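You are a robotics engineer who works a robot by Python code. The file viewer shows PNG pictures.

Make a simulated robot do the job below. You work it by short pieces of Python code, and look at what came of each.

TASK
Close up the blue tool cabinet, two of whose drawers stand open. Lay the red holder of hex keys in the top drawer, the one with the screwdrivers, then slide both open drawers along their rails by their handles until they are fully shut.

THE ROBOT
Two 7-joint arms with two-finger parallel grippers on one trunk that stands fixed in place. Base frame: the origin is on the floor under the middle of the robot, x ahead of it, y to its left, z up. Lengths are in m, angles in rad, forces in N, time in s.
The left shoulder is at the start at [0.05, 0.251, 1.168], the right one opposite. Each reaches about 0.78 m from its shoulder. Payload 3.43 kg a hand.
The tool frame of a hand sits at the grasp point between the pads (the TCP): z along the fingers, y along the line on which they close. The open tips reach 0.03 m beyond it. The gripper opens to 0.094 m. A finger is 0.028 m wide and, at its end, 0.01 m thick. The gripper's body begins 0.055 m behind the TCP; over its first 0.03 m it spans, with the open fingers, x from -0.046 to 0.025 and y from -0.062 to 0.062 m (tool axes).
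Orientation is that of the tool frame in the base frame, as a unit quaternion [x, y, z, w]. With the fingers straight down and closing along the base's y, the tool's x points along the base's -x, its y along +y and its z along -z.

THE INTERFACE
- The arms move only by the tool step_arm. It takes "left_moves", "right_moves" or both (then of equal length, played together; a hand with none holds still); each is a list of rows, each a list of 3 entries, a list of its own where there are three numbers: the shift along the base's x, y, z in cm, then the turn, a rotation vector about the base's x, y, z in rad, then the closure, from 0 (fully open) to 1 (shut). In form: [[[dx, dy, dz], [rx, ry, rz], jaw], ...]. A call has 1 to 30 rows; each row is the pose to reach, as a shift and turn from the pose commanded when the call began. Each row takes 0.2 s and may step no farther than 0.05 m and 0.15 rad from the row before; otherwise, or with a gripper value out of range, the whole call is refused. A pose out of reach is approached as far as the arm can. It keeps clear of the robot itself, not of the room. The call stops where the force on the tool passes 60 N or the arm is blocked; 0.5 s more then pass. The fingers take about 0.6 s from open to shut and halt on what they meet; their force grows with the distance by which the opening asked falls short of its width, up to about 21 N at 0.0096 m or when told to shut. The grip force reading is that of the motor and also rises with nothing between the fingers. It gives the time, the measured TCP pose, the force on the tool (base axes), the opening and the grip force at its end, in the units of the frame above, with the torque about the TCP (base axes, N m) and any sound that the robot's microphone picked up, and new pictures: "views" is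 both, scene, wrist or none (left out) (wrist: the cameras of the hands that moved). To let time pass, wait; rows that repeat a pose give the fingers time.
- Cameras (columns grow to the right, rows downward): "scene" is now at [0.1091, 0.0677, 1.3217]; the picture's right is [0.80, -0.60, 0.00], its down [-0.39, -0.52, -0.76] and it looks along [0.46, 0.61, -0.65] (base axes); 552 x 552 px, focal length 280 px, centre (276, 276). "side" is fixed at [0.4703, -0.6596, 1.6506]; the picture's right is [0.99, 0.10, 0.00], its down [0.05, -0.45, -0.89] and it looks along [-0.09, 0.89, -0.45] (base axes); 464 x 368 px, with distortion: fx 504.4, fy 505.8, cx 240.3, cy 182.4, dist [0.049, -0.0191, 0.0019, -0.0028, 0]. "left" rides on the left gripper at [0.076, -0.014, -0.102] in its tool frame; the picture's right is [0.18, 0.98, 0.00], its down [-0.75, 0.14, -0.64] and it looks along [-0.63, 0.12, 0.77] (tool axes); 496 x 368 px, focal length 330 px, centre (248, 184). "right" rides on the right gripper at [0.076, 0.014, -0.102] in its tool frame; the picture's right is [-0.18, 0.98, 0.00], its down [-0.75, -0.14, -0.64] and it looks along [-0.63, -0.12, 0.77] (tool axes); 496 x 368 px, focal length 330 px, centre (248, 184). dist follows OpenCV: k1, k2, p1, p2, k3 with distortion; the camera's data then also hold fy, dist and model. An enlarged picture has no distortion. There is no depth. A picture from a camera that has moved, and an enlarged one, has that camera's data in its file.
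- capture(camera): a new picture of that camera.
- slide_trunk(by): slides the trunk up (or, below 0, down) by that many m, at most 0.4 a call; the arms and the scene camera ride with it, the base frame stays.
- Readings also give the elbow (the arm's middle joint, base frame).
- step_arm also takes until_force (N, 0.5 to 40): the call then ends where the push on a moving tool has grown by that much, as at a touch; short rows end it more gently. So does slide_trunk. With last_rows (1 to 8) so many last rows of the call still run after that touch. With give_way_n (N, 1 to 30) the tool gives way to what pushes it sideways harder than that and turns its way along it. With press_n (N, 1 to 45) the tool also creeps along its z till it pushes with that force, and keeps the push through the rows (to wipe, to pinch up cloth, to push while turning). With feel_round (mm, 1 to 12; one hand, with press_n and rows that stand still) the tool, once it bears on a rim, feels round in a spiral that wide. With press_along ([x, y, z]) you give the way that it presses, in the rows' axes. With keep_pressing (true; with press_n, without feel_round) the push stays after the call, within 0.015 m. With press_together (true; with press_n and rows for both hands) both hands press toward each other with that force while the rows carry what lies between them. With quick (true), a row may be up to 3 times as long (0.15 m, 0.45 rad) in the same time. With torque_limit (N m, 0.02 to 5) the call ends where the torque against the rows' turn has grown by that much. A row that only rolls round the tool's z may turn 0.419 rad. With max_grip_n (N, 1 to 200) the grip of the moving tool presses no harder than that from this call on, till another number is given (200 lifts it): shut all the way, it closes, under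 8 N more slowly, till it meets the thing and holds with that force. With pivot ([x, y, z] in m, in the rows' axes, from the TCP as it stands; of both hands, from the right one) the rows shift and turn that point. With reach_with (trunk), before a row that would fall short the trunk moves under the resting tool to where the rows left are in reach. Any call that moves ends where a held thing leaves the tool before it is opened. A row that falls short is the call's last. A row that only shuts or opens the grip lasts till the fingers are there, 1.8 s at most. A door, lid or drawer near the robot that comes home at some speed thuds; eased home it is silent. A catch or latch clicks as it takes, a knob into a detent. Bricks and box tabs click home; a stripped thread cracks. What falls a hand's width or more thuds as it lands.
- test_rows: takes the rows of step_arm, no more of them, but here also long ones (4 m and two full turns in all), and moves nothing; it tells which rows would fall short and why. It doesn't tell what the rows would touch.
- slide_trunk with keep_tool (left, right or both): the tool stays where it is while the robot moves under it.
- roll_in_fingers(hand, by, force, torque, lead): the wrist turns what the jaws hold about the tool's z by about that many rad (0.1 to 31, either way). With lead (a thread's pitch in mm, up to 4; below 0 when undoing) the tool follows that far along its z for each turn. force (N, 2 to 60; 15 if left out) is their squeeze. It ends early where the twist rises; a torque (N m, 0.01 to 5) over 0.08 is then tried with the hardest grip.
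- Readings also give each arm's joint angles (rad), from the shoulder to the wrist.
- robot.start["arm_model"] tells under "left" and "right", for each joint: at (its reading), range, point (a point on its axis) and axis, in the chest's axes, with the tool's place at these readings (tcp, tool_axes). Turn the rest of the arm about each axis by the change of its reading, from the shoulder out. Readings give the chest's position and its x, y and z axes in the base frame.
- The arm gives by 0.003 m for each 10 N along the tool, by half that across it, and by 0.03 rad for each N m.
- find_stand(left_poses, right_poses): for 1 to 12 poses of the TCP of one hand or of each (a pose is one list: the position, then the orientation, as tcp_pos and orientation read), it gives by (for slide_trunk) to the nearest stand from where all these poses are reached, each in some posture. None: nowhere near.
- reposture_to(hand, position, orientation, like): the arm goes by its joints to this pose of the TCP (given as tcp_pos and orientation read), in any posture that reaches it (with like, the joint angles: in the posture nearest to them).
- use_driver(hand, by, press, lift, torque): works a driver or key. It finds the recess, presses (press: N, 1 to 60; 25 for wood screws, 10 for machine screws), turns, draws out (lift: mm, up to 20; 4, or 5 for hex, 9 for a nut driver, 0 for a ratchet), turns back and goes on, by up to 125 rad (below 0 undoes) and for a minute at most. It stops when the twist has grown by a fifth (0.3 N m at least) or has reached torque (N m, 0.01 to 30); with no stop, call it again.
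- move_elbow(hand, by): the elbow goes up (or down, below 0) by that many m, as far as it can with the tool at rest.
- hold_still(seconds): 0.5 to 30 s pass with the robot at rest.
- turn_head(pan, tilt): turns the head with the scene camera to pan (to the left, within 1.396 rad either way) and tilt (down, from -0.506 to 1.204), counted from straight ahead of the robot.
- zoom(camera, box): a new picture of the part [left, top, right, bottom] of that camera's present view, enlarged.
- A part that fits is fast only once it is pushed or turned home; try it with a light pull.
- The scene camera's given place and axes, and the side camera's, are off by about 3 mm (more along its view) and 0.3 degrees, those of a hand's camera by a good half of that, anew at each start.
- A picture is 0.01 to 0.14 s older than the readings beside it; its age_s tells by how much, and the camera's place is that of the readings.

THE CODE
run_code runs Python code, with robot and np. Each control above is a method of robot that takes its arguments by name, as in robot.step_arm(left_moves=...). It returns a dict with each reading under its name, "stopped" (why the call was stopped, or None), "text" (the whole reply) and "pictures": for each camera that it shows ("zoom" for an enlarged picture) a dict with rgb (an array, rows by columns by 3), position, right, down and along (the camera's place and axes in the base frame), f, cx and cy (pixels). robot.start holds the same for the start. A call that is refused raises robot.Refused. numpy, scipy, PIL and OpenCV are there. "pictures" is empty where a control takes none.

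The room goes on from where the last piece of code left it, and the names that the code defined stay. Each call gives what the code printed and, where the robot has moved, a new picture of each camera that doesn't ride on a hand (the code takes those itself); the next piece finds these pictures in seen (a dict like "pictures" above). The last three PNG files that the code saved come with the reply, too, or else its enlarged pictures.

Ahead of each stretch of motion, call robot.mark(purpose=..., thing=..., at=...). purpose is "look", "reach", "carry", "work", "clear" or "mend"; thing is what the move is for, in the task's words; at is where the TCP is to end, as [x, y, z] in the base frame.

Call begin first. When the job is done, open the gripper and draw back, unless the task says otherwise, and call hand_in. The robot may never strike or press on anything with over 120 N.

Request:
begin()

```text
The code runs in /workdir/runs/start0.
clock: 0.0
left_tcp_pos: [0.2211, 0.3368, 1.1829]
left_orientation: [0.0, 1.0, -0.001, 0.001]
left_force: [-0.6, 0.4, -0.2]
left_ft_torque: [0.0, 0.04, -0.01]
left_grip_width: 0.0941
left_grip_force: 0.1
left_joint angles: [0.459, 2.028, 0.236, 2.281, -0.768, 1.782, -2.396]
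left_elbow: [0.0057, 0.5143, 1.2986]
right_tcp_pos: [0.3419, 0.0022, 1.1881]
right_orientation: [0.001, 1.0, 0.0, 0.0]
right_force: [-0.9, 0.2, -0.1]
right_ft_torque: [-0.02, 0.01, 0.01]
right_grip_width: 0.0938
right_grip_force: 0.1
right_joint angles: [2.019, 0.141, -1.363, 1.581, -1.11, 1.813, -1.597]
right_elbow: [0.314, -0.2746, 1.3]
trunk travel left (down, up): [-0.384, 0.048]
chest position: [0.0012, -0.0003, 1.1684]
chest axes: [[1.0, 0.0, 0.0], [0.0, 1.0, 0.0], [0.0, 0.0, 1.0]]
head pan, tilt: [0.927, 0.709]
at 0 s; pictures: scene, side
```

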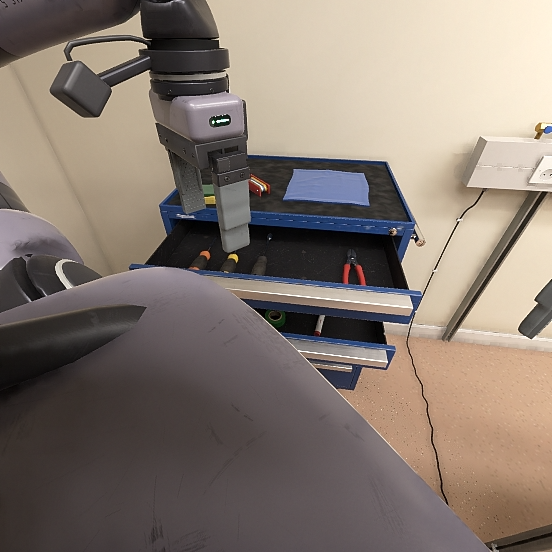

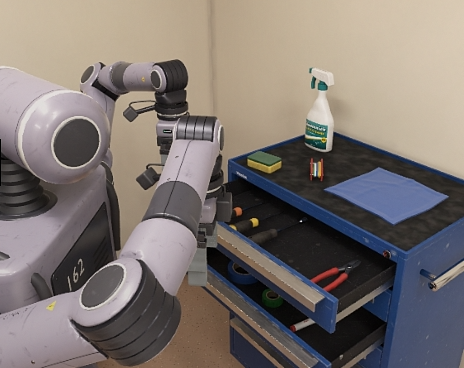

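```python
from PIL import Image
print(robot.start.keys())
for k,v in robot.start['pictures'].items():
    print(k,{a:b for a,b in v.items() if a!='rgb'})
print(robot.start['arm_model'])
z1=robot.zoom(camera='side',box=[190,120,464,368])
z2=robot.zoom(camera='side',box=[285,140,355,200])
z3=robot.zoom(camera='scene',box=[130,130,440,420])
for z in (z1,z2,z3):
    print({a:(b if a!='rgb' else b.shape) for a,b in z['pictures']['zoom'].items()})
```

```text
dict_keys(['stopped', 'text', 'clock', 'left_tcp_pos', 'left_orientation', 'left_force', 'left_ft_torque', 'left_grip_width', 'left_grip_force', 'left_joint angles', 'left_elbow', 'right_tcp_pos', 'right_orientation', 'right_force', 'right_ft_torque', 'right_grip_width', 'right_grip_force', 'right_joint angles', 'right_elbow', 'trunk travel left (down, up)', 'chest position', 'chest axes', 'head pan, tilt', 'pictures', 'arm_model'])
scene {'position': array([0.1091, 0.0677, 1.3217]), 'right': array([ 0.7998, -0.6003,  0.    ]), 'down': array([-0.3909, -0.5208, -0.7589]), 'along': array([ 0.4556,  0.607 , -0.6512]), 'f': 280.0, 'cx': 276.0, 'cy': 276.0, 'age_s': 0.024}
right {'position': array([0.2634, 0.017 , 1.291 ]), 'right': array([0.1849, 0.9827, 0.0014]), 'down': array([ 0.7531, -0.1426,  0.6422]), 'along': array([ 0.6313, -0.1178, -0.7665]), 'f': 329.7, 'cx': 248.0, 'cy': 184.0, 'age_s': 0.042}
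left {'position': array([0.1452, 0.3239, 1.2883]), 'right': array([-1.843e-01,  9.829e-01, -3.000e-04]), 'down': array([0.7545, 0.1416, 0.6408]), 'along': array([ 0.6299,  0.1179, -0.7677]), 'f': 329.7, 'cx': 248.0, 'cy': 184.0, 'age_s': 0.035}
side {'position': array([ 0.4703, -0.6596,  1.6506]), 'right': array([0.9946, 0.1035, 0.    ]), 'down': array([ 0.047 , -0.4514, -0.8911]), 'along': array([-0.0922,  0.8863, -0.4538]), 'f': 504.4, 'cx': 240.3, 'cy': 182.4, 'fy': 505.8, 'dist': array([ 0.049 , -0.0191,  0.0019, -0.0028,  0.    ]), 'model': 'radial', 'age_s': 0.092}
{'left': {'at': [0.45832, 2.02807, 0.23562, 2.28115, -0.76777, 1.7825, -2.39599], 'range': [[-1.15192, 2.96706], [-0.40143, 2.56563], [-2.56563, 2.56563], [0.03491, 2.51327], [-2.86234, 2.86234], [-2.00713, 2.00713], [-3.00197, 3.00197]], 'point': [[0.05, 0.1867, 0.0], [0.05, 0.2511, 0.0], [0.0326, 0.3312, 0.0354], [0.0074, 0.5161, 0.1302], [0.0808, 0.4672, 0.1637], [0.2215, 0.3374, 0.2049], [0.2215, 0.3373, 0.1499]], 'axis': [[0.0, -1.0, 0.0], [0.8968, 0.0, 0.4424], [0.1954, -0.8972, -0.396], [0.5954, 0.4293, -0.6791], [-0.7183, 0.6632, -0.2104], [0.6784, 0.7347, -0.0002], [-0.0001, 0.0004, 1.0]], 'slides': [False, False, False, False, False, False, False], 'tcp': [0.2215, 0.3373, 0.0149], 'tool_axes': [[-1.0, 0.0, -0.0001], [0.0, 1.0, -0.0004], [0.0001, -0.0004, -1.0]]}, 'right': {'at': [2.01952, 0.14137, -1.36345, 1.58179, -1.10951, 1.81322, -1.59663], 'range': [[-1.15192, 2.96706], [-0.40143, 2.56563], [-2.56563, 2.56563], [0.03491, 2.51327], [-2.86234, 2.86234], [-2.00713, 2.00713], [-3.00197, 3.00197]], 'point': [[0.05, -0.1867, 0.0], [0.05, -0.2511, 0.0], [0.1296, -0.2637, 0.0383], [0.3162, -0.2737, 0.1327], [0.3363, -0.1869, 0.1635], [0.3412, 0.0032, 0.2106], [0.3412, 0.0032, 0.1556]], 'axis': [[0.0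, -1.0, 0.0], [0.4338, 0.0, -0.901], [0.8921, -0.1408, 0.4294], [-0.4506, -0.2039, 0.8691], [0.025, 0.9703, 0.2406], [-0.9997, 0.0258, -0.0001], [0.0001, 0.0005, -1.0]], 'slides': [False, False, False, False, False, False, False], 'tcp': [0.3413, 0.0033, 0.0206], 'tool_axes': [[-1.0, -0.0001, -0.0001], [-0.0001, 1.0, 0.0005], [0.0001, 0.0005, -1.0]]}}
{'position': array([ 0.4703, -0.6596,  1.6506]), 'right': array([0.9946, 0.1035, 0.    ]), 'down': array([ 0.047 , -0.4514, -0.8911]), 'along': array([-0.0922,  0.8863, -0.4538]), 'f': 767.2, 'cx': 103.4, 'cy': 94.6, 'age_s': 0.092, 'rgb': (374, 464, 3)}
{'position': array([ 0.4703, -0.6596,  1.6506]), 'right': array([0.9946, 0.1035, 0.    ]), 'down': array([ 0.047 , -0.4514, -0.8911]), 'along': array([-0.0922,  0.8863, -0.4538]), 'f': 3151.2, 'cx': -265.8, 'cy': 264.2, 'age_s': 0.092, 'rgb': (374, 464, 3)}
{'position': array([0.1091, 0.0677, 1.3217]), 'right': array([ 0.7998, -0.6003,  0.    ]), 'down': array([-0.3909, -0.5208, -0.7589]), 'along': array([ 0.4556,  0.607 , -0.6512]), 'f': 498.7, 'cx': 260.0, 'cy': 277.8, 'age_s': 0.024, 'rgb': (552, 552, 3)}
at 0 s; pictures: 002_zoom.png, 003_zoom.png, 004_zoom.png
```

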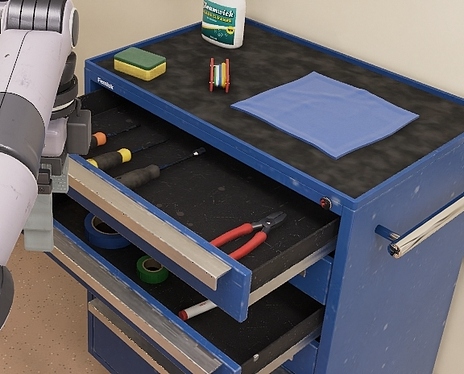

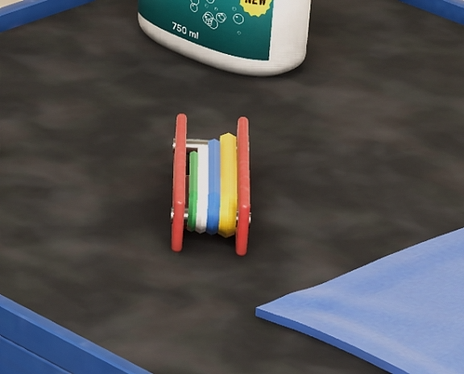

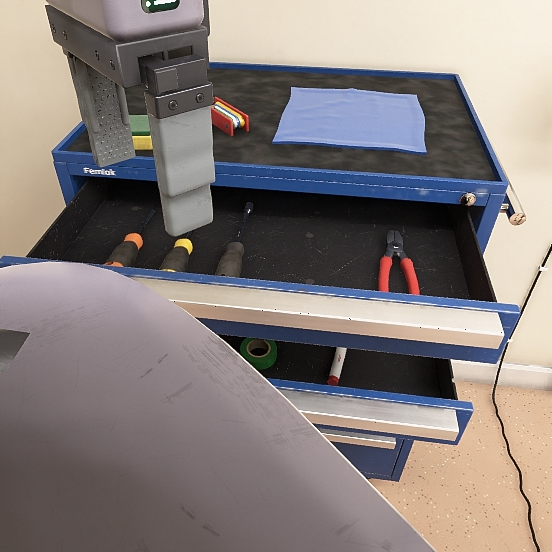

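```python
import cv2
def sv(p,name,s=1):
    im=Image.fromarray(np.asarray(p['rgb']).astype(np.uint8))
    if s!=1: im=im.resize((int(im.width*s),int(im.height*s)),Image.LANCZOS)
    im.save(name)
P0=robot.start['pictures']
sv(P0['left'],'l.png',2); sv(P0['right'],'r.png',2)
z4=robot.zoom(camera='scene',box=[225,155,295,225])
sv(z4['pictures']['zoom'],'z4.png')
```

```text
at 0 s; pictures: l.png, r.png, z4.png
```

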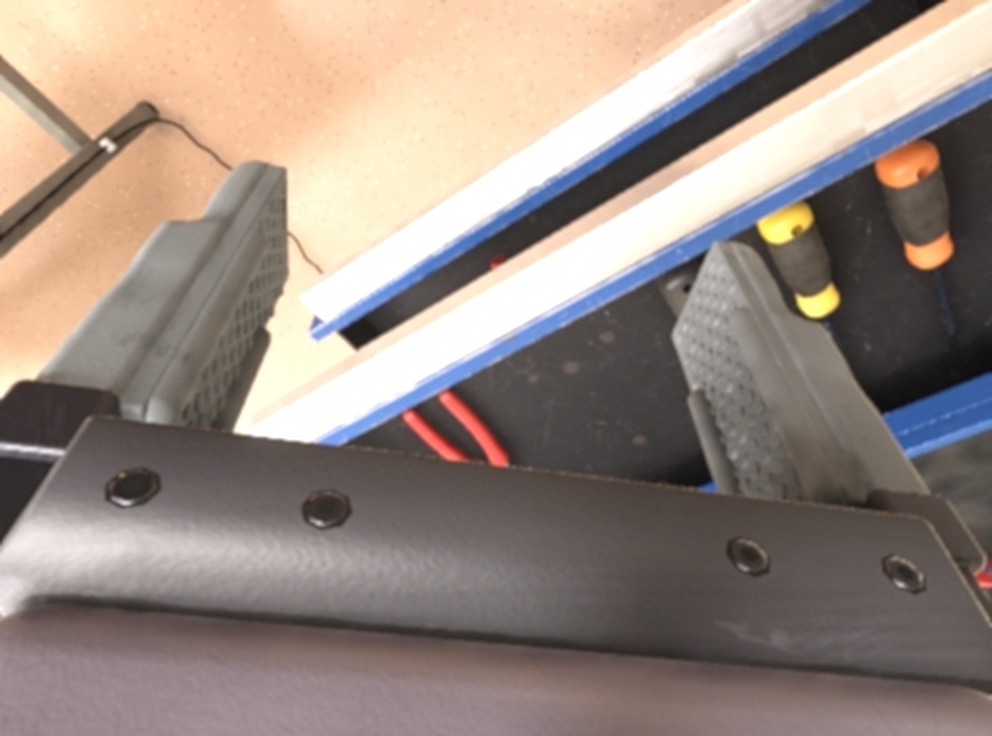

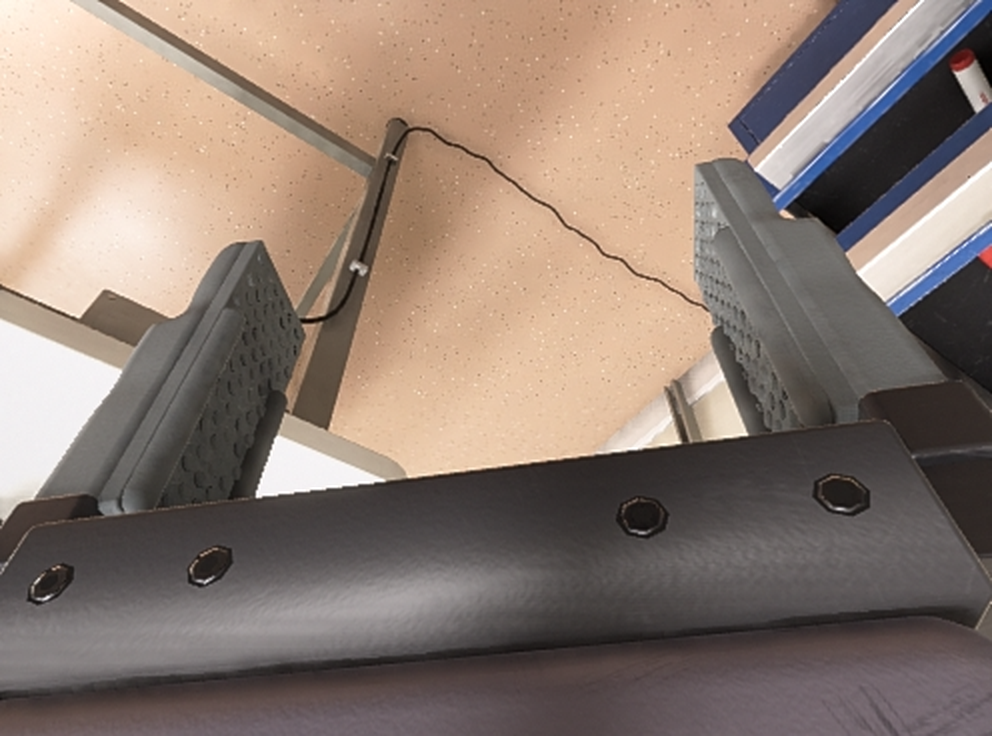

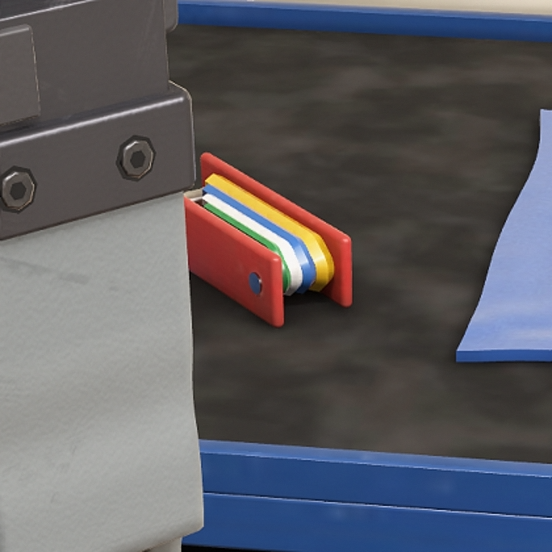

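```python
def ray(p,uv):
    u,v=uv
    x=(u-p['cx'])/p['f']; y=(v-p['cy'])/p.get('fy',p['f'])
    if 'dist' in p:
        K=np.array([[p['f'],0,p['cx']],[0,p['fy'],p['cy']],[0,0,1]])
        x,y=cv2.undistortPoints(np.array([[[u,v]]],float),K,np.array(p['dist']))[0,0]
    d=np.array(p['along'])+x*np.array(p['right'])+y*np.array(p['down'])
    return np.array(p['position']),d/np.linalg.norm(d)
def tri(*obs):
    A=np.zeros((3,3));b=np.zeros(3);R=[]
    for p,uv in obs:
        o,d=ray(p,uv);M=np.eye(3)-np.outer(d,d);A+=M;b+=M@o;R.append((o,M))
    X=np.linalg.solve(A,b)
    return X.round(4),[round(float(np.linalg.norm(M@(X-o))),4) for o,M in R]
def onz(p,uv,z):
    o,d=ray(p,uv);return (o+d*(z-o[2])/d[2]).round(4)
def proj(p,X):
    r=np.array(X)-p['position'];zz=r@p['along']
    return np.array([p['cx']+p['f']*(r@p['right'])/zz,p['cy']+p.get('fy',p['f'])*(r@p['down'])/zz])
Z=lambda z:z['pictures']['zoom']
s1,s2,c1,c2=Z(z1),Z(z2),Z(z3),Z(z4)
print('holder near right top',tri((s2,(244,208)),(c2,(347,238))))
print('holder near right bot',tri((s2,(242,254)),(c2,(347,306))))
print('holder near left top',tri((s2,(179,204)),(c2,(275,257))))
print('holder near left bot',tri((s2,(177,251)),(c2,(279,326))))
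print('holder far right top',tri((s2,(243,118)),(c2,(206,154))))
print('cloth corner',tri((s2,(256,309)),(c2,(457,351))))
print('cab front right top',tri((s1,(355,203)),(c1,(507,183))))
print('cab front left top',tri((s1,(85,61)),(c1,(52,152))))
print('drawer1 front right top',tri((s1,(247,274)),(c1,(520,311))))
print('drawer1 front right bot',tri((s1,(241,322)),(c1,(497,363))))
a=robot.zoom(camera='side',box=[290,260,370,345]); 
b=robot.zoom(camera='scene',box=[360,270,440,380]);
s3,c3=Z(a),Z(b)
sv(s3,'a.png',2);sv(c3,'b.png',2)
```

```text
holder near right top (array([0.5731, 0.7202, 0.9875]), [0.0, 0.0])
holder near right bot (array([0.5741, 0.7226, 0.9605]), [0.0008, 0.0008])
holder near left top (array([0.5422, 0.7226, 0.987 ]), [0.0002, 0.0002])
holder near left bot (array([0.5428, 0.7229, 0.9607]), [0.0006, 0.0006])
holder far right top (array([0.5765, 0.8222, 0.9882]), [0.0008, 0.0008])
cloth corner (array([0.5778, 0.659 , 0.9646]), [0.0003, 0.0003])
cab front right top (array([0.7547, 0.3521, 0.9672]), [0.0012, 0.0012])
cab front left top (array([0.2769, 0.8198, 0.9717]), [0.0002, 0.0002])
drawer1 front right top (array([0.5847, 0.2135, 0.9277]), [0.0003, 0.0003])
drawer1 front right bot (array([0.5834, 0.2112, 0.8399]), [0.0001, 0.0001])
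at 0 s; pictures: a.png, b.png
```

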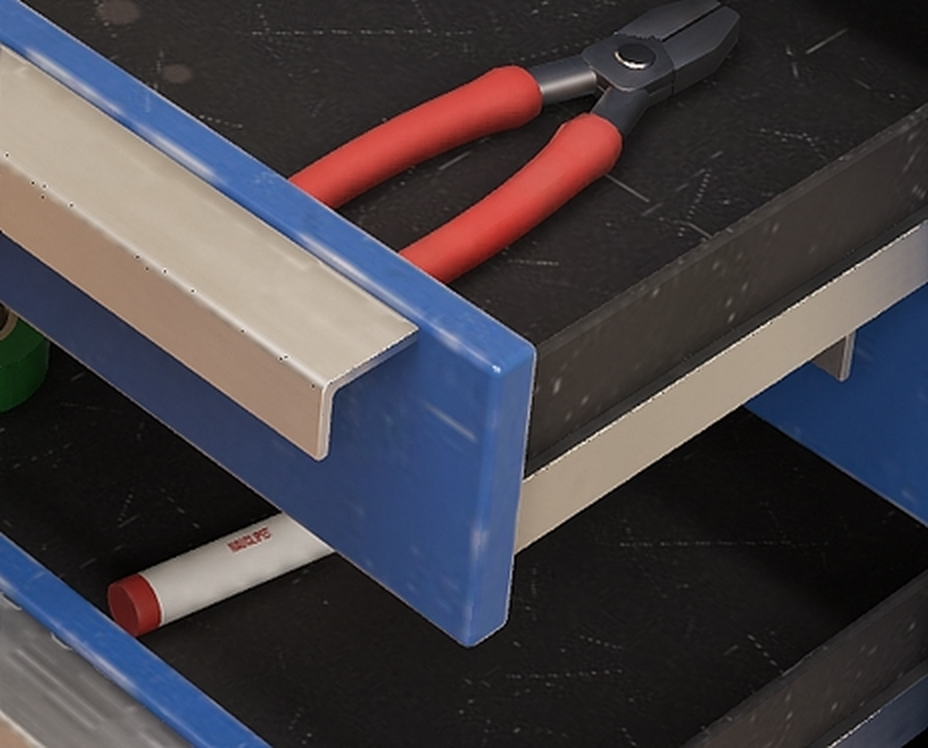

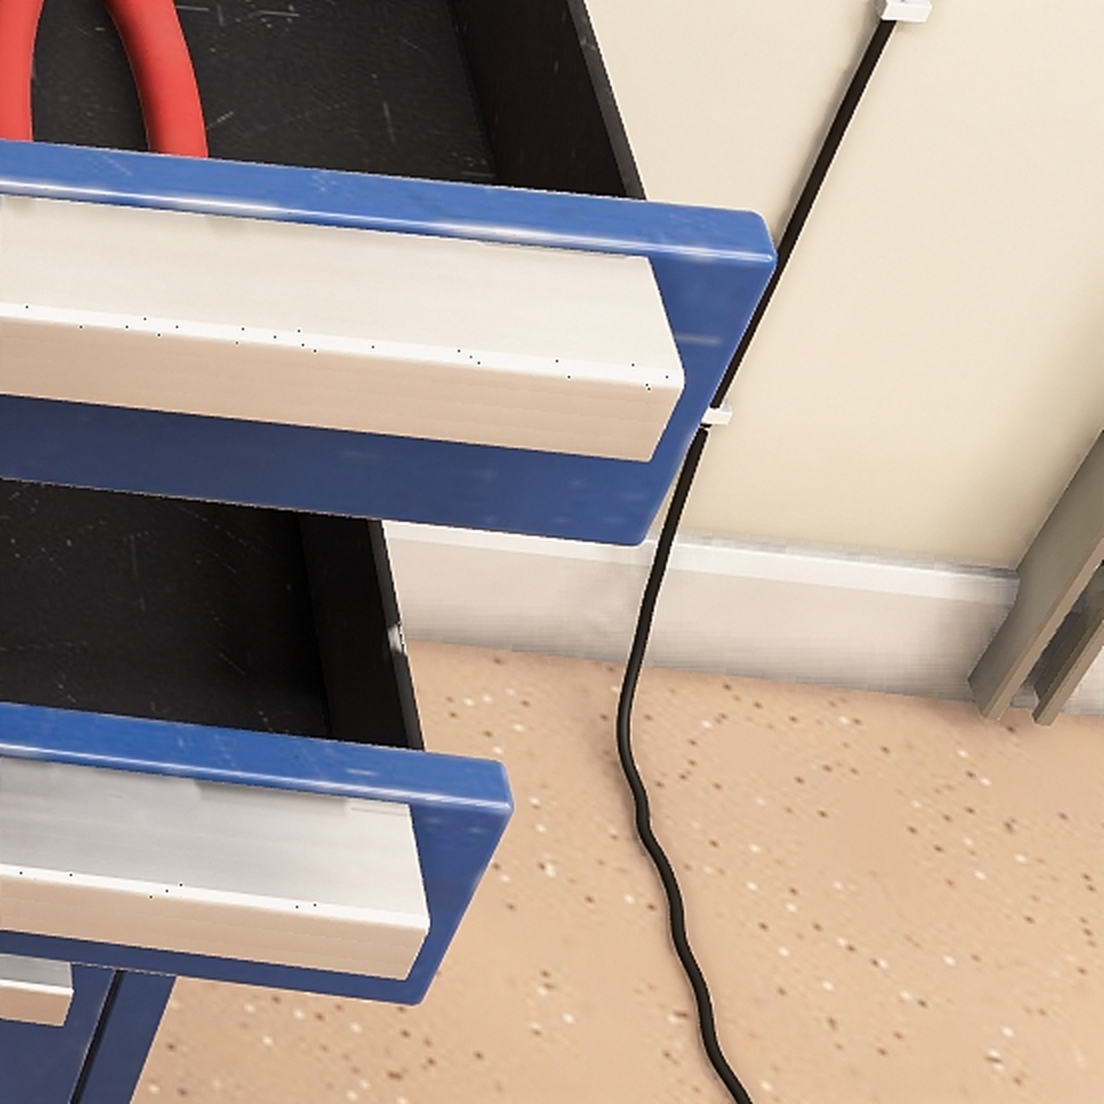

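```python
h=lambda u,v:(u/2,v/2)
print('d1 front top right',tri((s3,h(497,372)),(c3,h(775,260))))
print('d1 back top right',tri((s3,h(535,345)),(c3,h(762,213))))
print('d1 front bot right',tri((s3,h(470,647)),(c3,h(642,546))))
print('h1 root',tri((s3,h(417,327)),(c3,h(648,257))))
print('h1 front top',tri((s3,h(322,388)),(c3,h(685,385))))
print('h1 front bot',tri((s3,h(318,460)),(c3,h(651,461))))
a=robot.zoom(camera='side',box=[280,300,400,368]); 
s4=Z(a); sv(s4,'a.png',2)
a=robot.zoom(camera='side',box=[195,150,300,290]); 
s5=Z(a); sv(s5,'b.png',2)
a=robot.zoom(camera='side',box=[195,260,320,368]); 
s6=Z(a); sv(s6,'c.png',2)
```

```text
d1 front top right (array([0.5821, 0.2112, 0.9272]), [0.0, 0.0])
d1 back top right (array([0.5916, 0.2203, 0.9283]), [0.0004, 0.0004])
d1 front bot right (array([0.5826, 0.2108, 0.8393]), [0.0001, 0.0001])
h1 root (array([0.5637, 0.2272, 0.9262]), [0.0, 0.0])
h1 front top (array([0.5399, 0.2033, 0.9251]), [0.0001, 0.0001])
h1 front bot (array([0.5404, 0.2032, 0.9029]), [0.0001, 0.0001])
at 0 s; pictures: a.png, b.png, c.png
```

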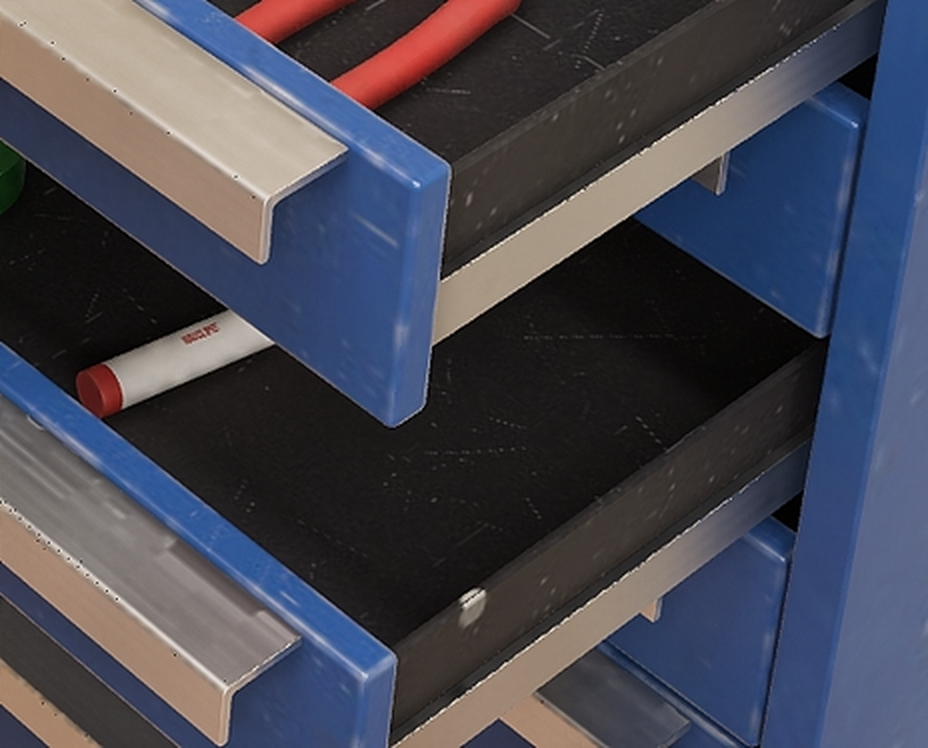

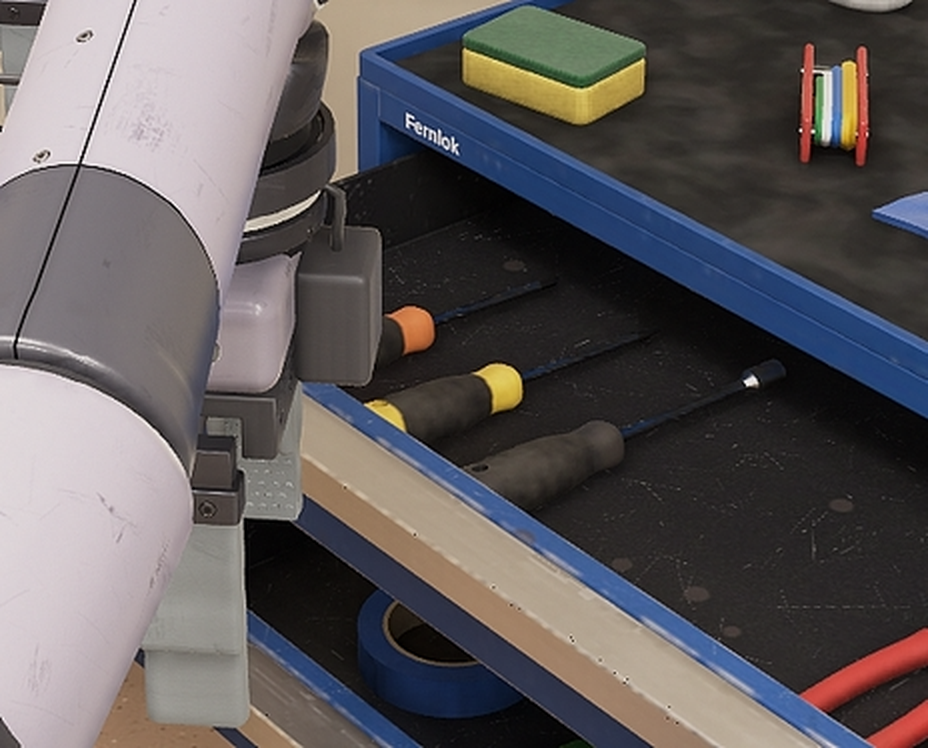

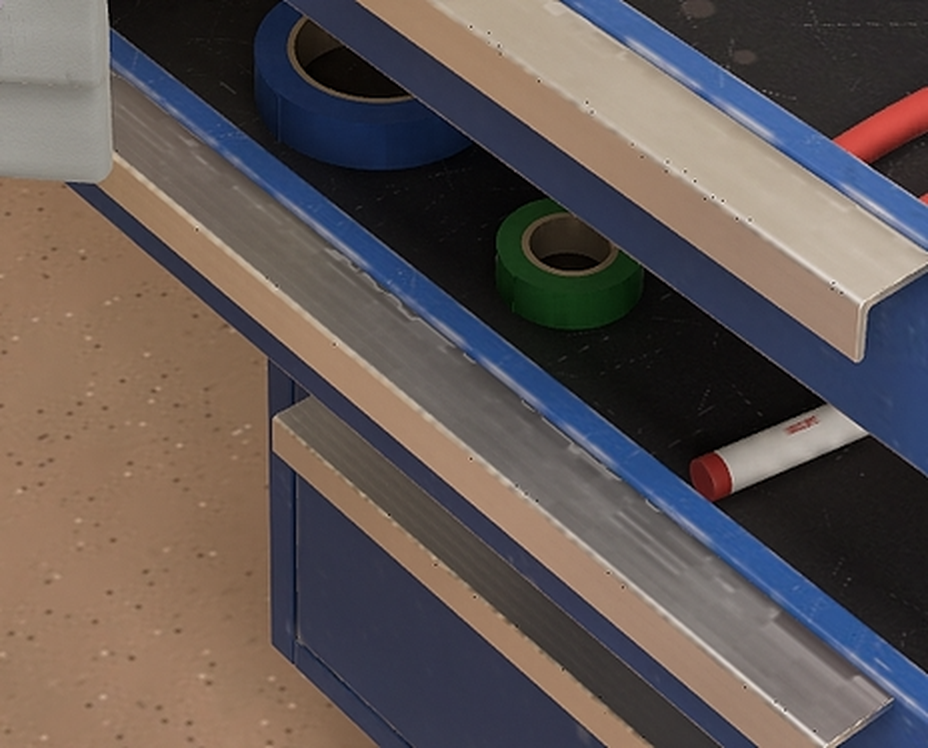

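```python
print('d3 front top right',tri((s4,h(368,674)),(c3,h(513,806))))
print('h3 root',tri((s4,h(301,638)),(c3,h(409,803))))
print('h3 front top',tri((s4,h(225,690)),(c3,h(429,925))))
print('h3 front bot',tri((s4,h(221,745)),(c3,h(405,978))))
# direction of the drawer front
A=onz(s3,h(322,388),0.9251);B=onz(s5,h(303,455),0.9251);print(A,B,np.degrees(np.arctan2(*(B-A)[[1,0]])))
A=onz(c3,h(685,385),0.9251);B=onz(c1,(175,303),0.9251);print(A,B,np.degrees(np.arctan2(*(B-A)[[1,0]])))
A=np.array([0.7547,0.3521]);B=np.array([0.2769,0.8198]);print(np.degrees(np.arctan2(*(B-A)[[1,0]])),np.linalg.norm(B-A))
a=robot.zoom(camera='scene',box=[240,215,370,300]); c5=Z(a); 
def bright(p,name,g=0.55,s=2):
    im=(255*(np.asarray(p['rgb'])/255.)**g).astype(np.uint8)
    Image.fromarray(im).resize((im.shape[1]*s,im.shape[0]*s),Image.LANCZOS).save(name)
bright(c5,'a.png')
a=robot.zoom(camera='side',box=[240,190,400,310]); s7=Z(a); bright(s7,'b.png')
a=robot.zoom(camera='left',box=[180,40,496,270]); l1=Z(a); bright(l1,'c.png',0.8)
```

```text
d3 front top right (array([0.5831, 0.2119, 0.7404]), [0.0002, 0.0002])
h3 root (array([0.5645, 0.2275, 0.738 ]), [0.0008, 0.0008])
h3 front top (array([0.5409, 0.2043, 0.7377]), [0.0002, 0.0002])
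h3 front bot (array([0.5411, 0.2043, 0.7149]), [0.0002, 0.0002])
[0.5399 0.2034 0.9251] [0.2949 0.4484 0.9251] 135.0
[0.5398 0.2033 0.9251] [0.2814 0.4605 0.9251] 135.1333491297012
135.61202047959205 0.6686076054009557
at 0 s; pictures: a.png, b.png, c.png
```

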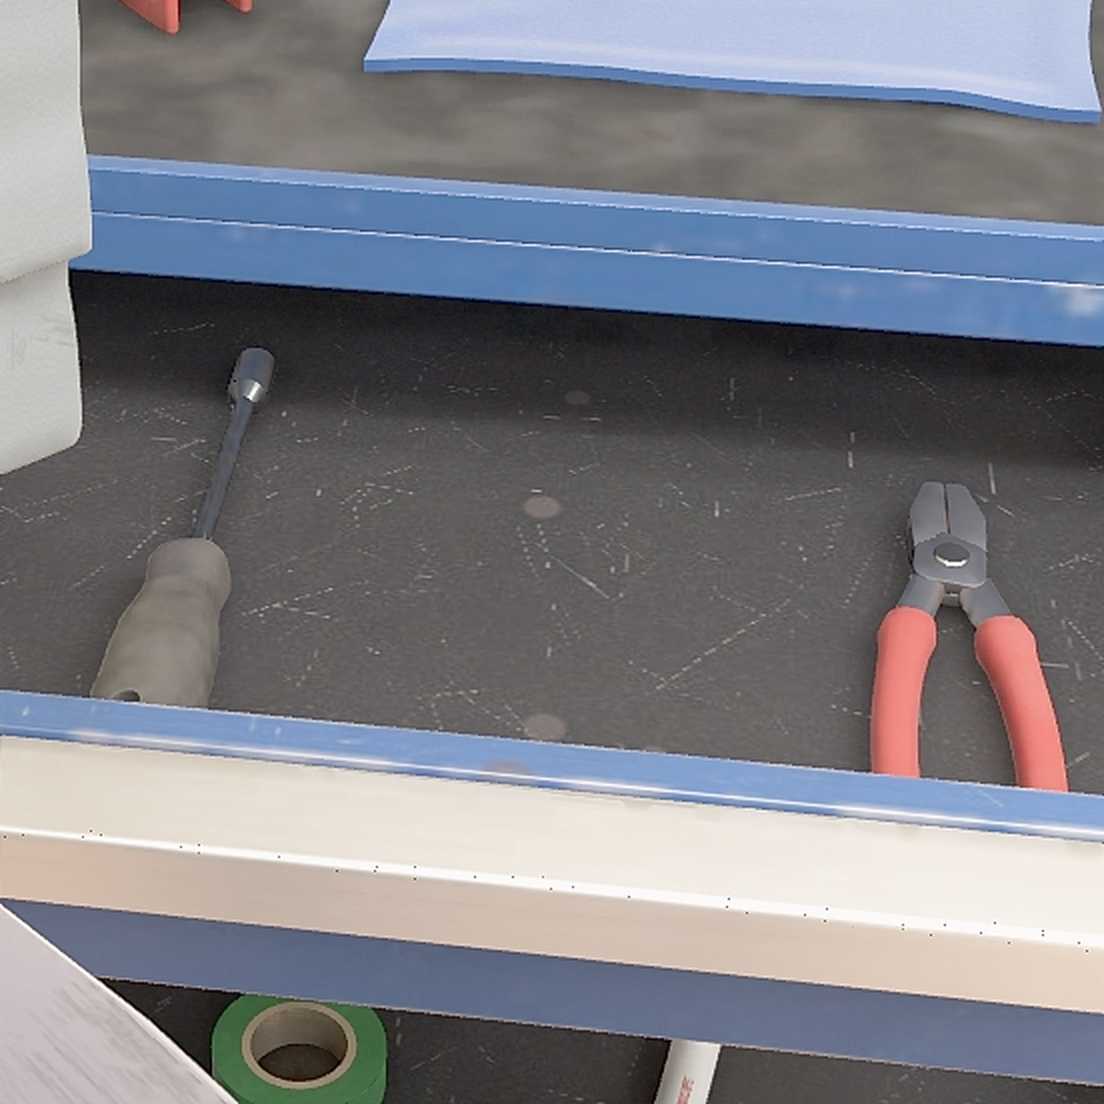

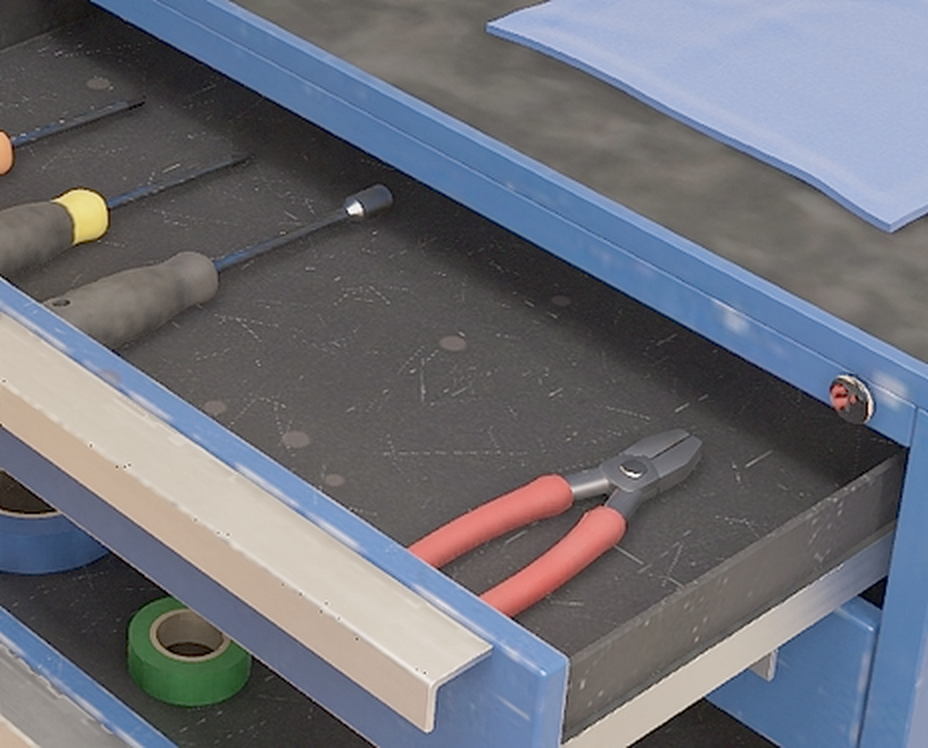

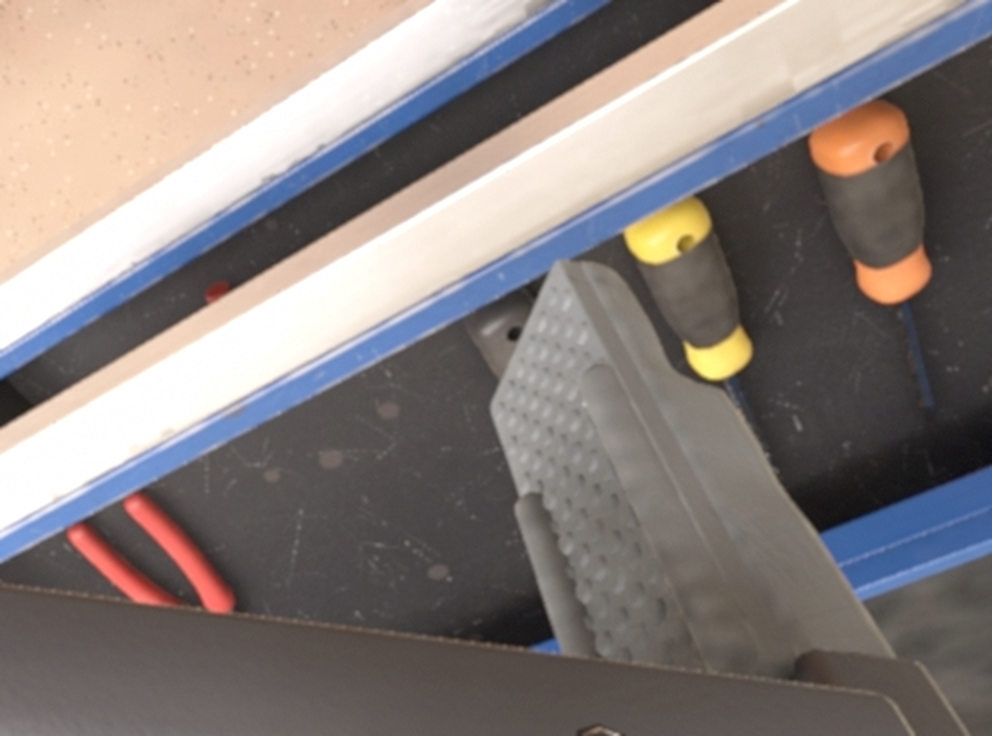

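```python
from scipy.spatial.transform import Rotation as Rot
ang=np.radians(45.1)
N=np.array([np.cos(ang),np.sin(ang),0]); T=np.array([-np.sin(ang),np.cos(ang),0]); UP=np.array([0,0,1.])
cab=lambda X:np.array([np.dot(X,N),np.dot(X,T),X[2]]).round(4)
W=lambda n,t,z:n*N+t*T+z*UP
def pt(name,*o):
    X,e=tri(*o);print(name,X,'cab',cab(X),e);return X
pt('spot1',(c5,h(542,507)),(s7,h(453,343)),(l1,h(438,572)))
pt('spot1',(c5,h(542,507)),(s7,h(453,343)))
pt('spot2',(c5,h(545,727)),(s7,h(295,439)),(l1,h(330,459)))
pt('spot3',(c5,h(577,398)),(s7,h(561,300)))
pt('plier pivot',(c5,h(951,552)),(s7,h(631,467)))
pt('plier handle',(c5,h(908,612)),(s7,h(562,485)))
pt('nut tip',(c5,h(250,388)),(s7,h(355,207)))
pt('nut hole',(c5,h(125,697)),(s7,h(60,302)))
for n,X in dict(d1=[0.5821,0.2112,0.9272],d1b=[0.5916,0.2203,0.9283],h1=[0.5399,0.2033,0.9251],h3=[0.5409,0.2043,0.7377],cr=[0.7547,0.3521,0.9672],cl=[0.2769,0.8198,0.9717],hold=[0.559,0.772,0.975],sh=[0.05,0.251,1.168],shr=[0.05,-0.251,1.168]).items(): print(n,cab(X))
print('holder far left top',onz(s2,(181,115),0.988),'far right',onz(s2,(243,118),0.988),'near l',onz(s2,(179,204),0.9875),'near r',onz(s2,(244,208),0.9875))
print('bottle',onz(s2,(240,75),0.9605),onz(s2,(140,25),0.9605),onz(s2,(303,60),0.9605))
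print('sponge',onz(s5,h(580,125),0.9605),onz(s5,h(645,93),0.9605),onz(s5,h(463,83),0.9605))
```

```text
spot1 [0.5645 0.5407 0.8525] cab [ 0.7815 -0.0182  0.8525] [0.0008, 0.0003, 0.0006]
spot1 [0.5648 0.5422 0.8514] cab [ 0.7827 -0.0173  0.8514] [0.0002, 0.0002]
spot2 [0.4898 0.4539 0.8533] cab [ 0.6673 -0.0265  0.8533] [0.0009, 0.0004, 0.0007]
spot3 [0.6192 0.5853 0.8514] cab [ 0.8517 -0.0255  0.8514] [0.0005, 0.0005]
plier pivot [0.639  0.4307 0.8655] cab [ 0.7561 -0.1486  0.8655] [0.0002, 0.0002]
plier handle [0.6084 0.4203 0.8616] cab [ 0.7272 -0.1343  0.8616] [0.0007, 0.0007]
nut tip [0.5174 0.6443 0.8639] cab [0.8216 0.0883 0.8639] [0.0002, 0.0002]
nut hole [0.3767 0.5097 0.8843] cab [0.6269 0.093  0.8843] [0.0006, 0.0006]
d1 [ 0.5605 -0.2632  0.9272]
d1b [ 0.5736 -0.2636  0.9283]
h1 [ 0.5251 -0.2389  0.9251]
h3 [ 0.5265 -0.2389  0.7377]
cr [ 0.7821 -0.286   0.9672]
cl [0.7762 0.3825 0.9717]
hold [0.9414 0.149  0.975 ]
sh [0.2131 0.1418 1.168 ]
shr [-0.1425 -0.2126  1.168 ]
holder far left top [0.5453 0.8252 0.988 ] far right [0.5767 0.8247 0.988 ] near l [0.5421 0.7212 0.9875] near r [0.5731 0.72   0.9875]
bottle [0.5817 0.9437 0.9605] [0.528  1.0093 0.9605] [0.6172 0.9682 0.9605]
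sponge [0.4134 0.7593 0.9605] [0.4497 0.8069 0.9605] [0.3404 0.8097 0.9605]
at 0 s; pictures: none, as the robot has not moved
```

```python
from scipy.optimize import least_squares
M=robot.start['arm_model']['left']
AT=np.array(M['at']);PT=np.array(M['point']);AX=np.array(M['axis']);AX/=np.linalg.norm(AX,axis=1)[:,None];RG=np.array(M['range'])
def fk(q,ch=1.1684):
    R=np.eye(3);p=np.zeros(3);pts=[]
    for i in range(7):
        pts.append(R@PT[i]+p)
        Ri=Rot.from_rotvec(AX[i]*(q[i]-AT[i])).as_matrix()
        p=p+R@(PT[i]-Ri@PT[i]);R=R@Ri
    o=np.array([0.0,0,ch])
    return R@np.array(M['tcp'])+p+o,R@np.array(M['tool_axes']).T,np.array(pts)+o
def ori(yaw,tilt,roll=0):
    y,t=np.radians([yaw,tilt]);hd=np.array([np.cos(y),np.sin(y),0])
    z=hd*np.sin(t)-UP*np.cos(t);x=hd*np.cos(t)+UP*np.sin(t)
    return Rot.from_matrix(np.c_[x,np.cross(z,x),z])*Rot.from_rotvec([0,0,np.radians(roll)])
def ik(p,R,q0,ch=1.1684,w=0.003):
    def f(q):
        P,Q,_=fk(q,ch)
        return np.r_[P-p,0.2*Rot.from_matrix(Q@R.as_matrix().T).as_rotvec(),w*(q-q0)]
    s=least_squares(f,np.clip(q0,RG[:,0]+.03,RG[:,1]-.03),bounds=(RG[:,0]+.02,RG[:,1]-.02))
    return s.x,np.linalg.norm(s.fun[:6])
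for q4 in (0.035,0.1,0.2,0.3,0.4,0.5,0.6,0.7,2.5):
    q=AT.copy();q[3]=q4;_,_,pts=fk(q);print(q4,np.linalg.norm(pts[5]-pts[1]).round(4))
print('down',robot.find_stand(left_poses=[[0.559,0.76,0.995]+list(ori(88,0).as_quat())])['text'])
for yaw,tilt,ty in [(88,60,.75),(88,70,.75),(78,55,.76),(72,50,.76),(70,50,.765),(68,48,.765),(65,45,.76),(65,50,.77),(60,45,.765)]:
    R=ori(yaw,tilt);z=R.apply([0,0,1]);tip=np.array([0.559,ty,0.975]);p=tip-0.03*z
    wr=p-0.19*z
    print(yaw,tilt,ty,p.round(3),'wrist',wr.round(3),np.linalg.norm(wr[:2]-[0.05,0.251]).round(3),np.linalg.norm(wr-[0.05,0.251,1.168]).round(3),robot.find_stand(left_poses=[list(p)+list(R.as_quat())])['text'])
print('cloth edge',onz(c2,(457,351),0.9646),onz(c2,(500,240),0.9646),onz(c2,(541,110),0.9646))
a=robot.zoom(camera='side',box=[0,40,260,368]); sv(Z(a),'a.png',2)
a=robot.zoom(camera='scene',box=[20,0,290,270]); sv(Z(a),'b.png',2); cg=Z(a)
```

```text
0.035 0.5863
0.1 0.5869
0.2 0.5867
0.3 0.5851
0.4 0.5819
0.5 0.5774
0.6 0.5713
0.7 0.5639
2.5 0.2229
down by: None
88 60 0.75 [0.558 0.724 0.99 ] wrist [0.552 0.56  1.085] 0.59 0.595 by: None
88 70 0.75 [0.558 0.722 0.985] wrist [0.552 0.543 1.05 ] 0.581 0.593 by: None
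78 55 0.76 [0.554 0.736 0.992] wrist [0.522 0.584 1.101] 0.577 0.581 by: None
72 50 0.76 [0.552 0.738 0.994] wrist [0.507 0.6   1.116] 0.575 0.577 by: None
70 50 0.765 [0.551 0.743 0.994] wrist [0.501 0.607 1.116] 0.575 0.577 by: None
68 48 0.765 [0.551 0.744 0.995] wrist [0.498 0.613 1.122] 0.576 0.578 by: None
65 45 0.76 [0.55  0.741 0.996] wrist [0.493 0.619 1.131] 0.576 0.577 by: None
65 50 0.77 [0.549 0.749 0.994] wrist [0.488 0.617 1.116] 0.571 0.573 by: None
60 45 0.765 [0.548 0.747 0.996] wrist [0.481 0.63  1.131] 0.574 0.576 by: None
cloth edge [0.5775 0.6584 0.9646] [0.6525 0.7267 0.9646] [0.7571 0.8276 0.9646]
at 0 s; pictures: scene, side, a.png, b.png
```

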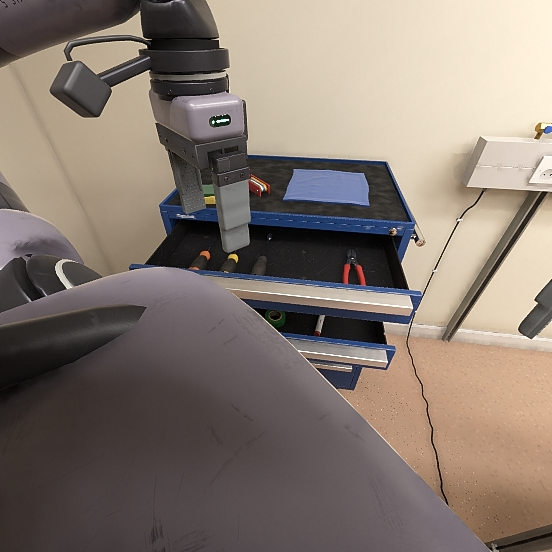

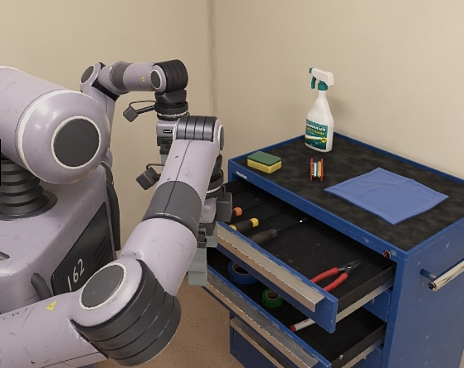

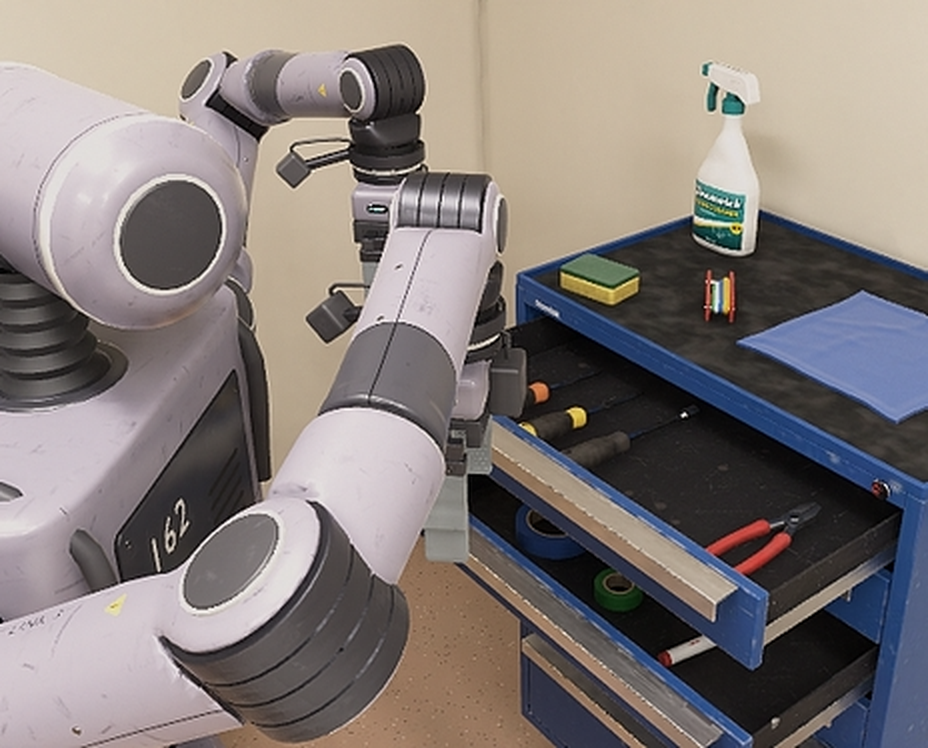

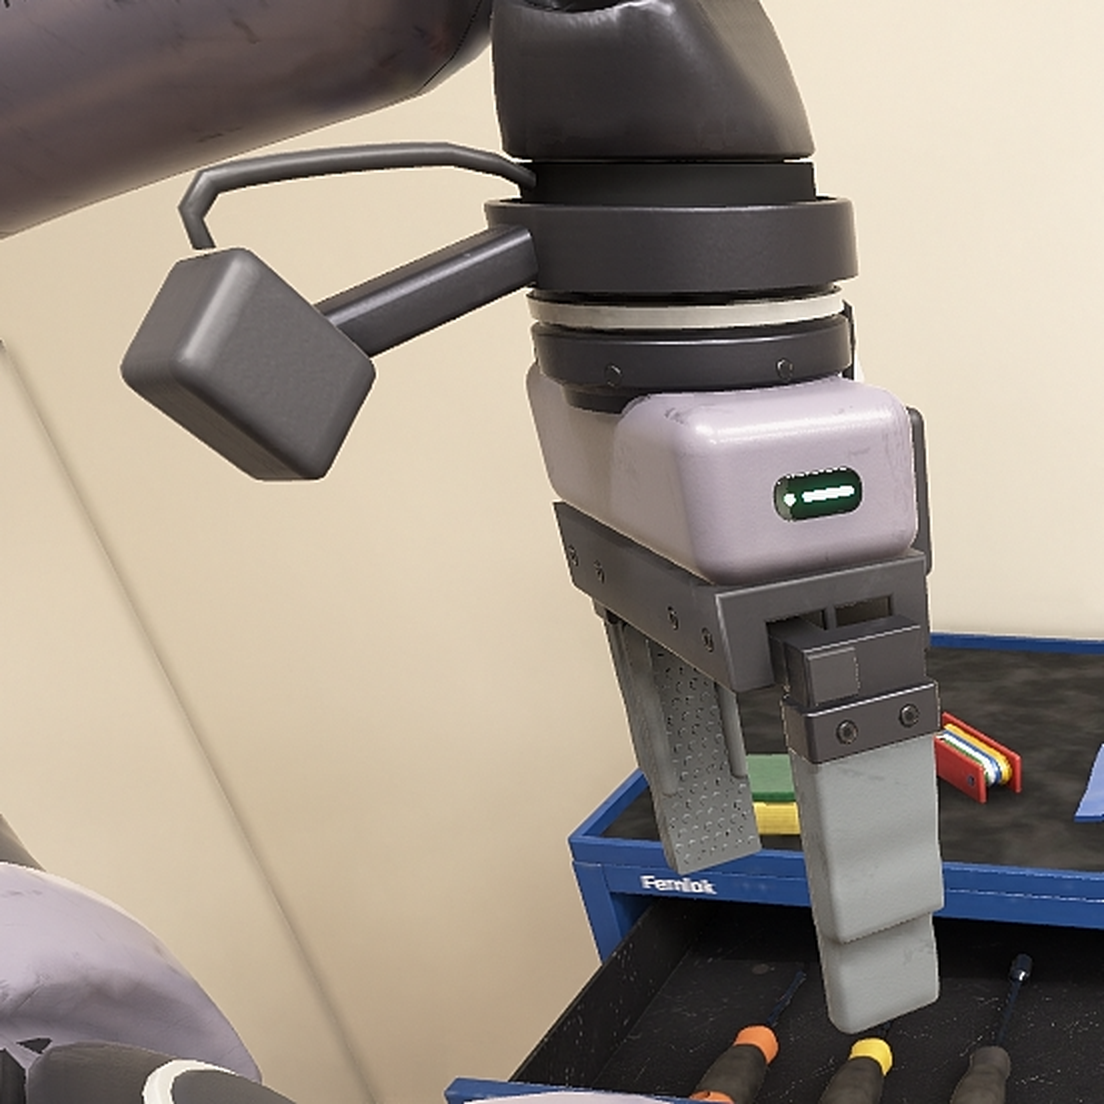

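```python
S=robot.start
def cur(): return np.array(S['left_tcp_pos']),Rot.from_quat(S['left_orientation'])
def rows_of(poses,base=None):
    p0,R0=base or cur()
    return [[[float(v) for v in (p-p0)*100],[float(v) for v in (R*R0.inv()).as_rotvec()],float(j)] for p,R,j in poses]
for yaw,tilt,ty in [(65,50,.76),(65,55,.76),(60,55,.76),(60,60,.76),(50,60,.76),(50,70,.76),(50,70,.70),(50,50,.60)]:
    R=ori(yaw,tilt);z=R.apply([0,0,1]);tip=np.array([0.559,ty,0.975]);p=tip-0.03*z
    wr=p-0.19*z
    r=robot.find_stand(left_poses=[list(p)+list(R.as_quat())])
    q,e=ik(p,R,np.array([1.2,0.8,0,0.6,0,0.5,0]))
    print(yaw,tilt,ty,np.linalg.norm(wr[:2]-[0.05,0.251]).round(3),np.linalg.norm(wr-[0.05,0.251,1.168]).round(3),r['text'],q.round(2),round(e,4))
R=ori(68,50);p=np.array([0.559,0.765,0.975])-0.03*R.apply([0,0,1])
poses=[(np.array([0.28,0.40,1.16]),ori(260,0),0),(np.array([0.36,0.48,1.12]),ori(340,10),0),(np.array([0.46,0.6,1.08]),ori(410,35),0),(p-0.06*R.apply([0,0,1]),R,0),(p,R,0)]
print(robot.test_rows(left_moves=rows_of(poses))['text'])
```

```text
65 50 0.76 0.564 0.567 by: None [ 1.29  0.99 -1.16  0.66 -2.5   0.98  1.01] 0.0003
65 55 0.76 0.554 0.558 by: -0.1 [ 1.17  1.01 -1.03  0.77 -2.68  0.98  1.1 ] 0.0003
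60 55 0.76 0.548 0.552 by: 0.0 [ 1.09  1.05 -0.92  0.83 -2.66  0.94  1.01] 0.0003
60 60 0.76 0.538 0.544 by: -0.1 [ 0.98  1.05 -0.8   0.9  -2.82  0.92  1.1 ] 0.0003
50 60 0.76 0.53 0.537 by: -0.1 [ 0.82  1.1  -0.6   0.97 -2.71  0.78  0.87] 0.0003
50 70 0.76 0.514 0.528 by: -0.1 [ 0.86  1.19 -0.93  1.04  0.18 -0.67 -1.78] 0.0002
50 70 0.7 0.475 0.49 by: -0.1 [ 0.78  1.22 -0.88  1.3   0.12 -0.88 -1.68] 0.0002
50 50 0.6 0.457 0.46 by: 0.0 [ 0.85  1.12 -0.73  1.48 -2.66  1.3   1.14] 0.0002
left hand would fall short: row 3, 4, 5 (row 3: joint 7 at its end (1 is at the shoulder); short by 0.074 m and 2.269 rad; another posture of the arm reaches the last pose; with reach_with the robot looks for a place from which the rows are in reach)
at 0 s; pictures: scene, side
```

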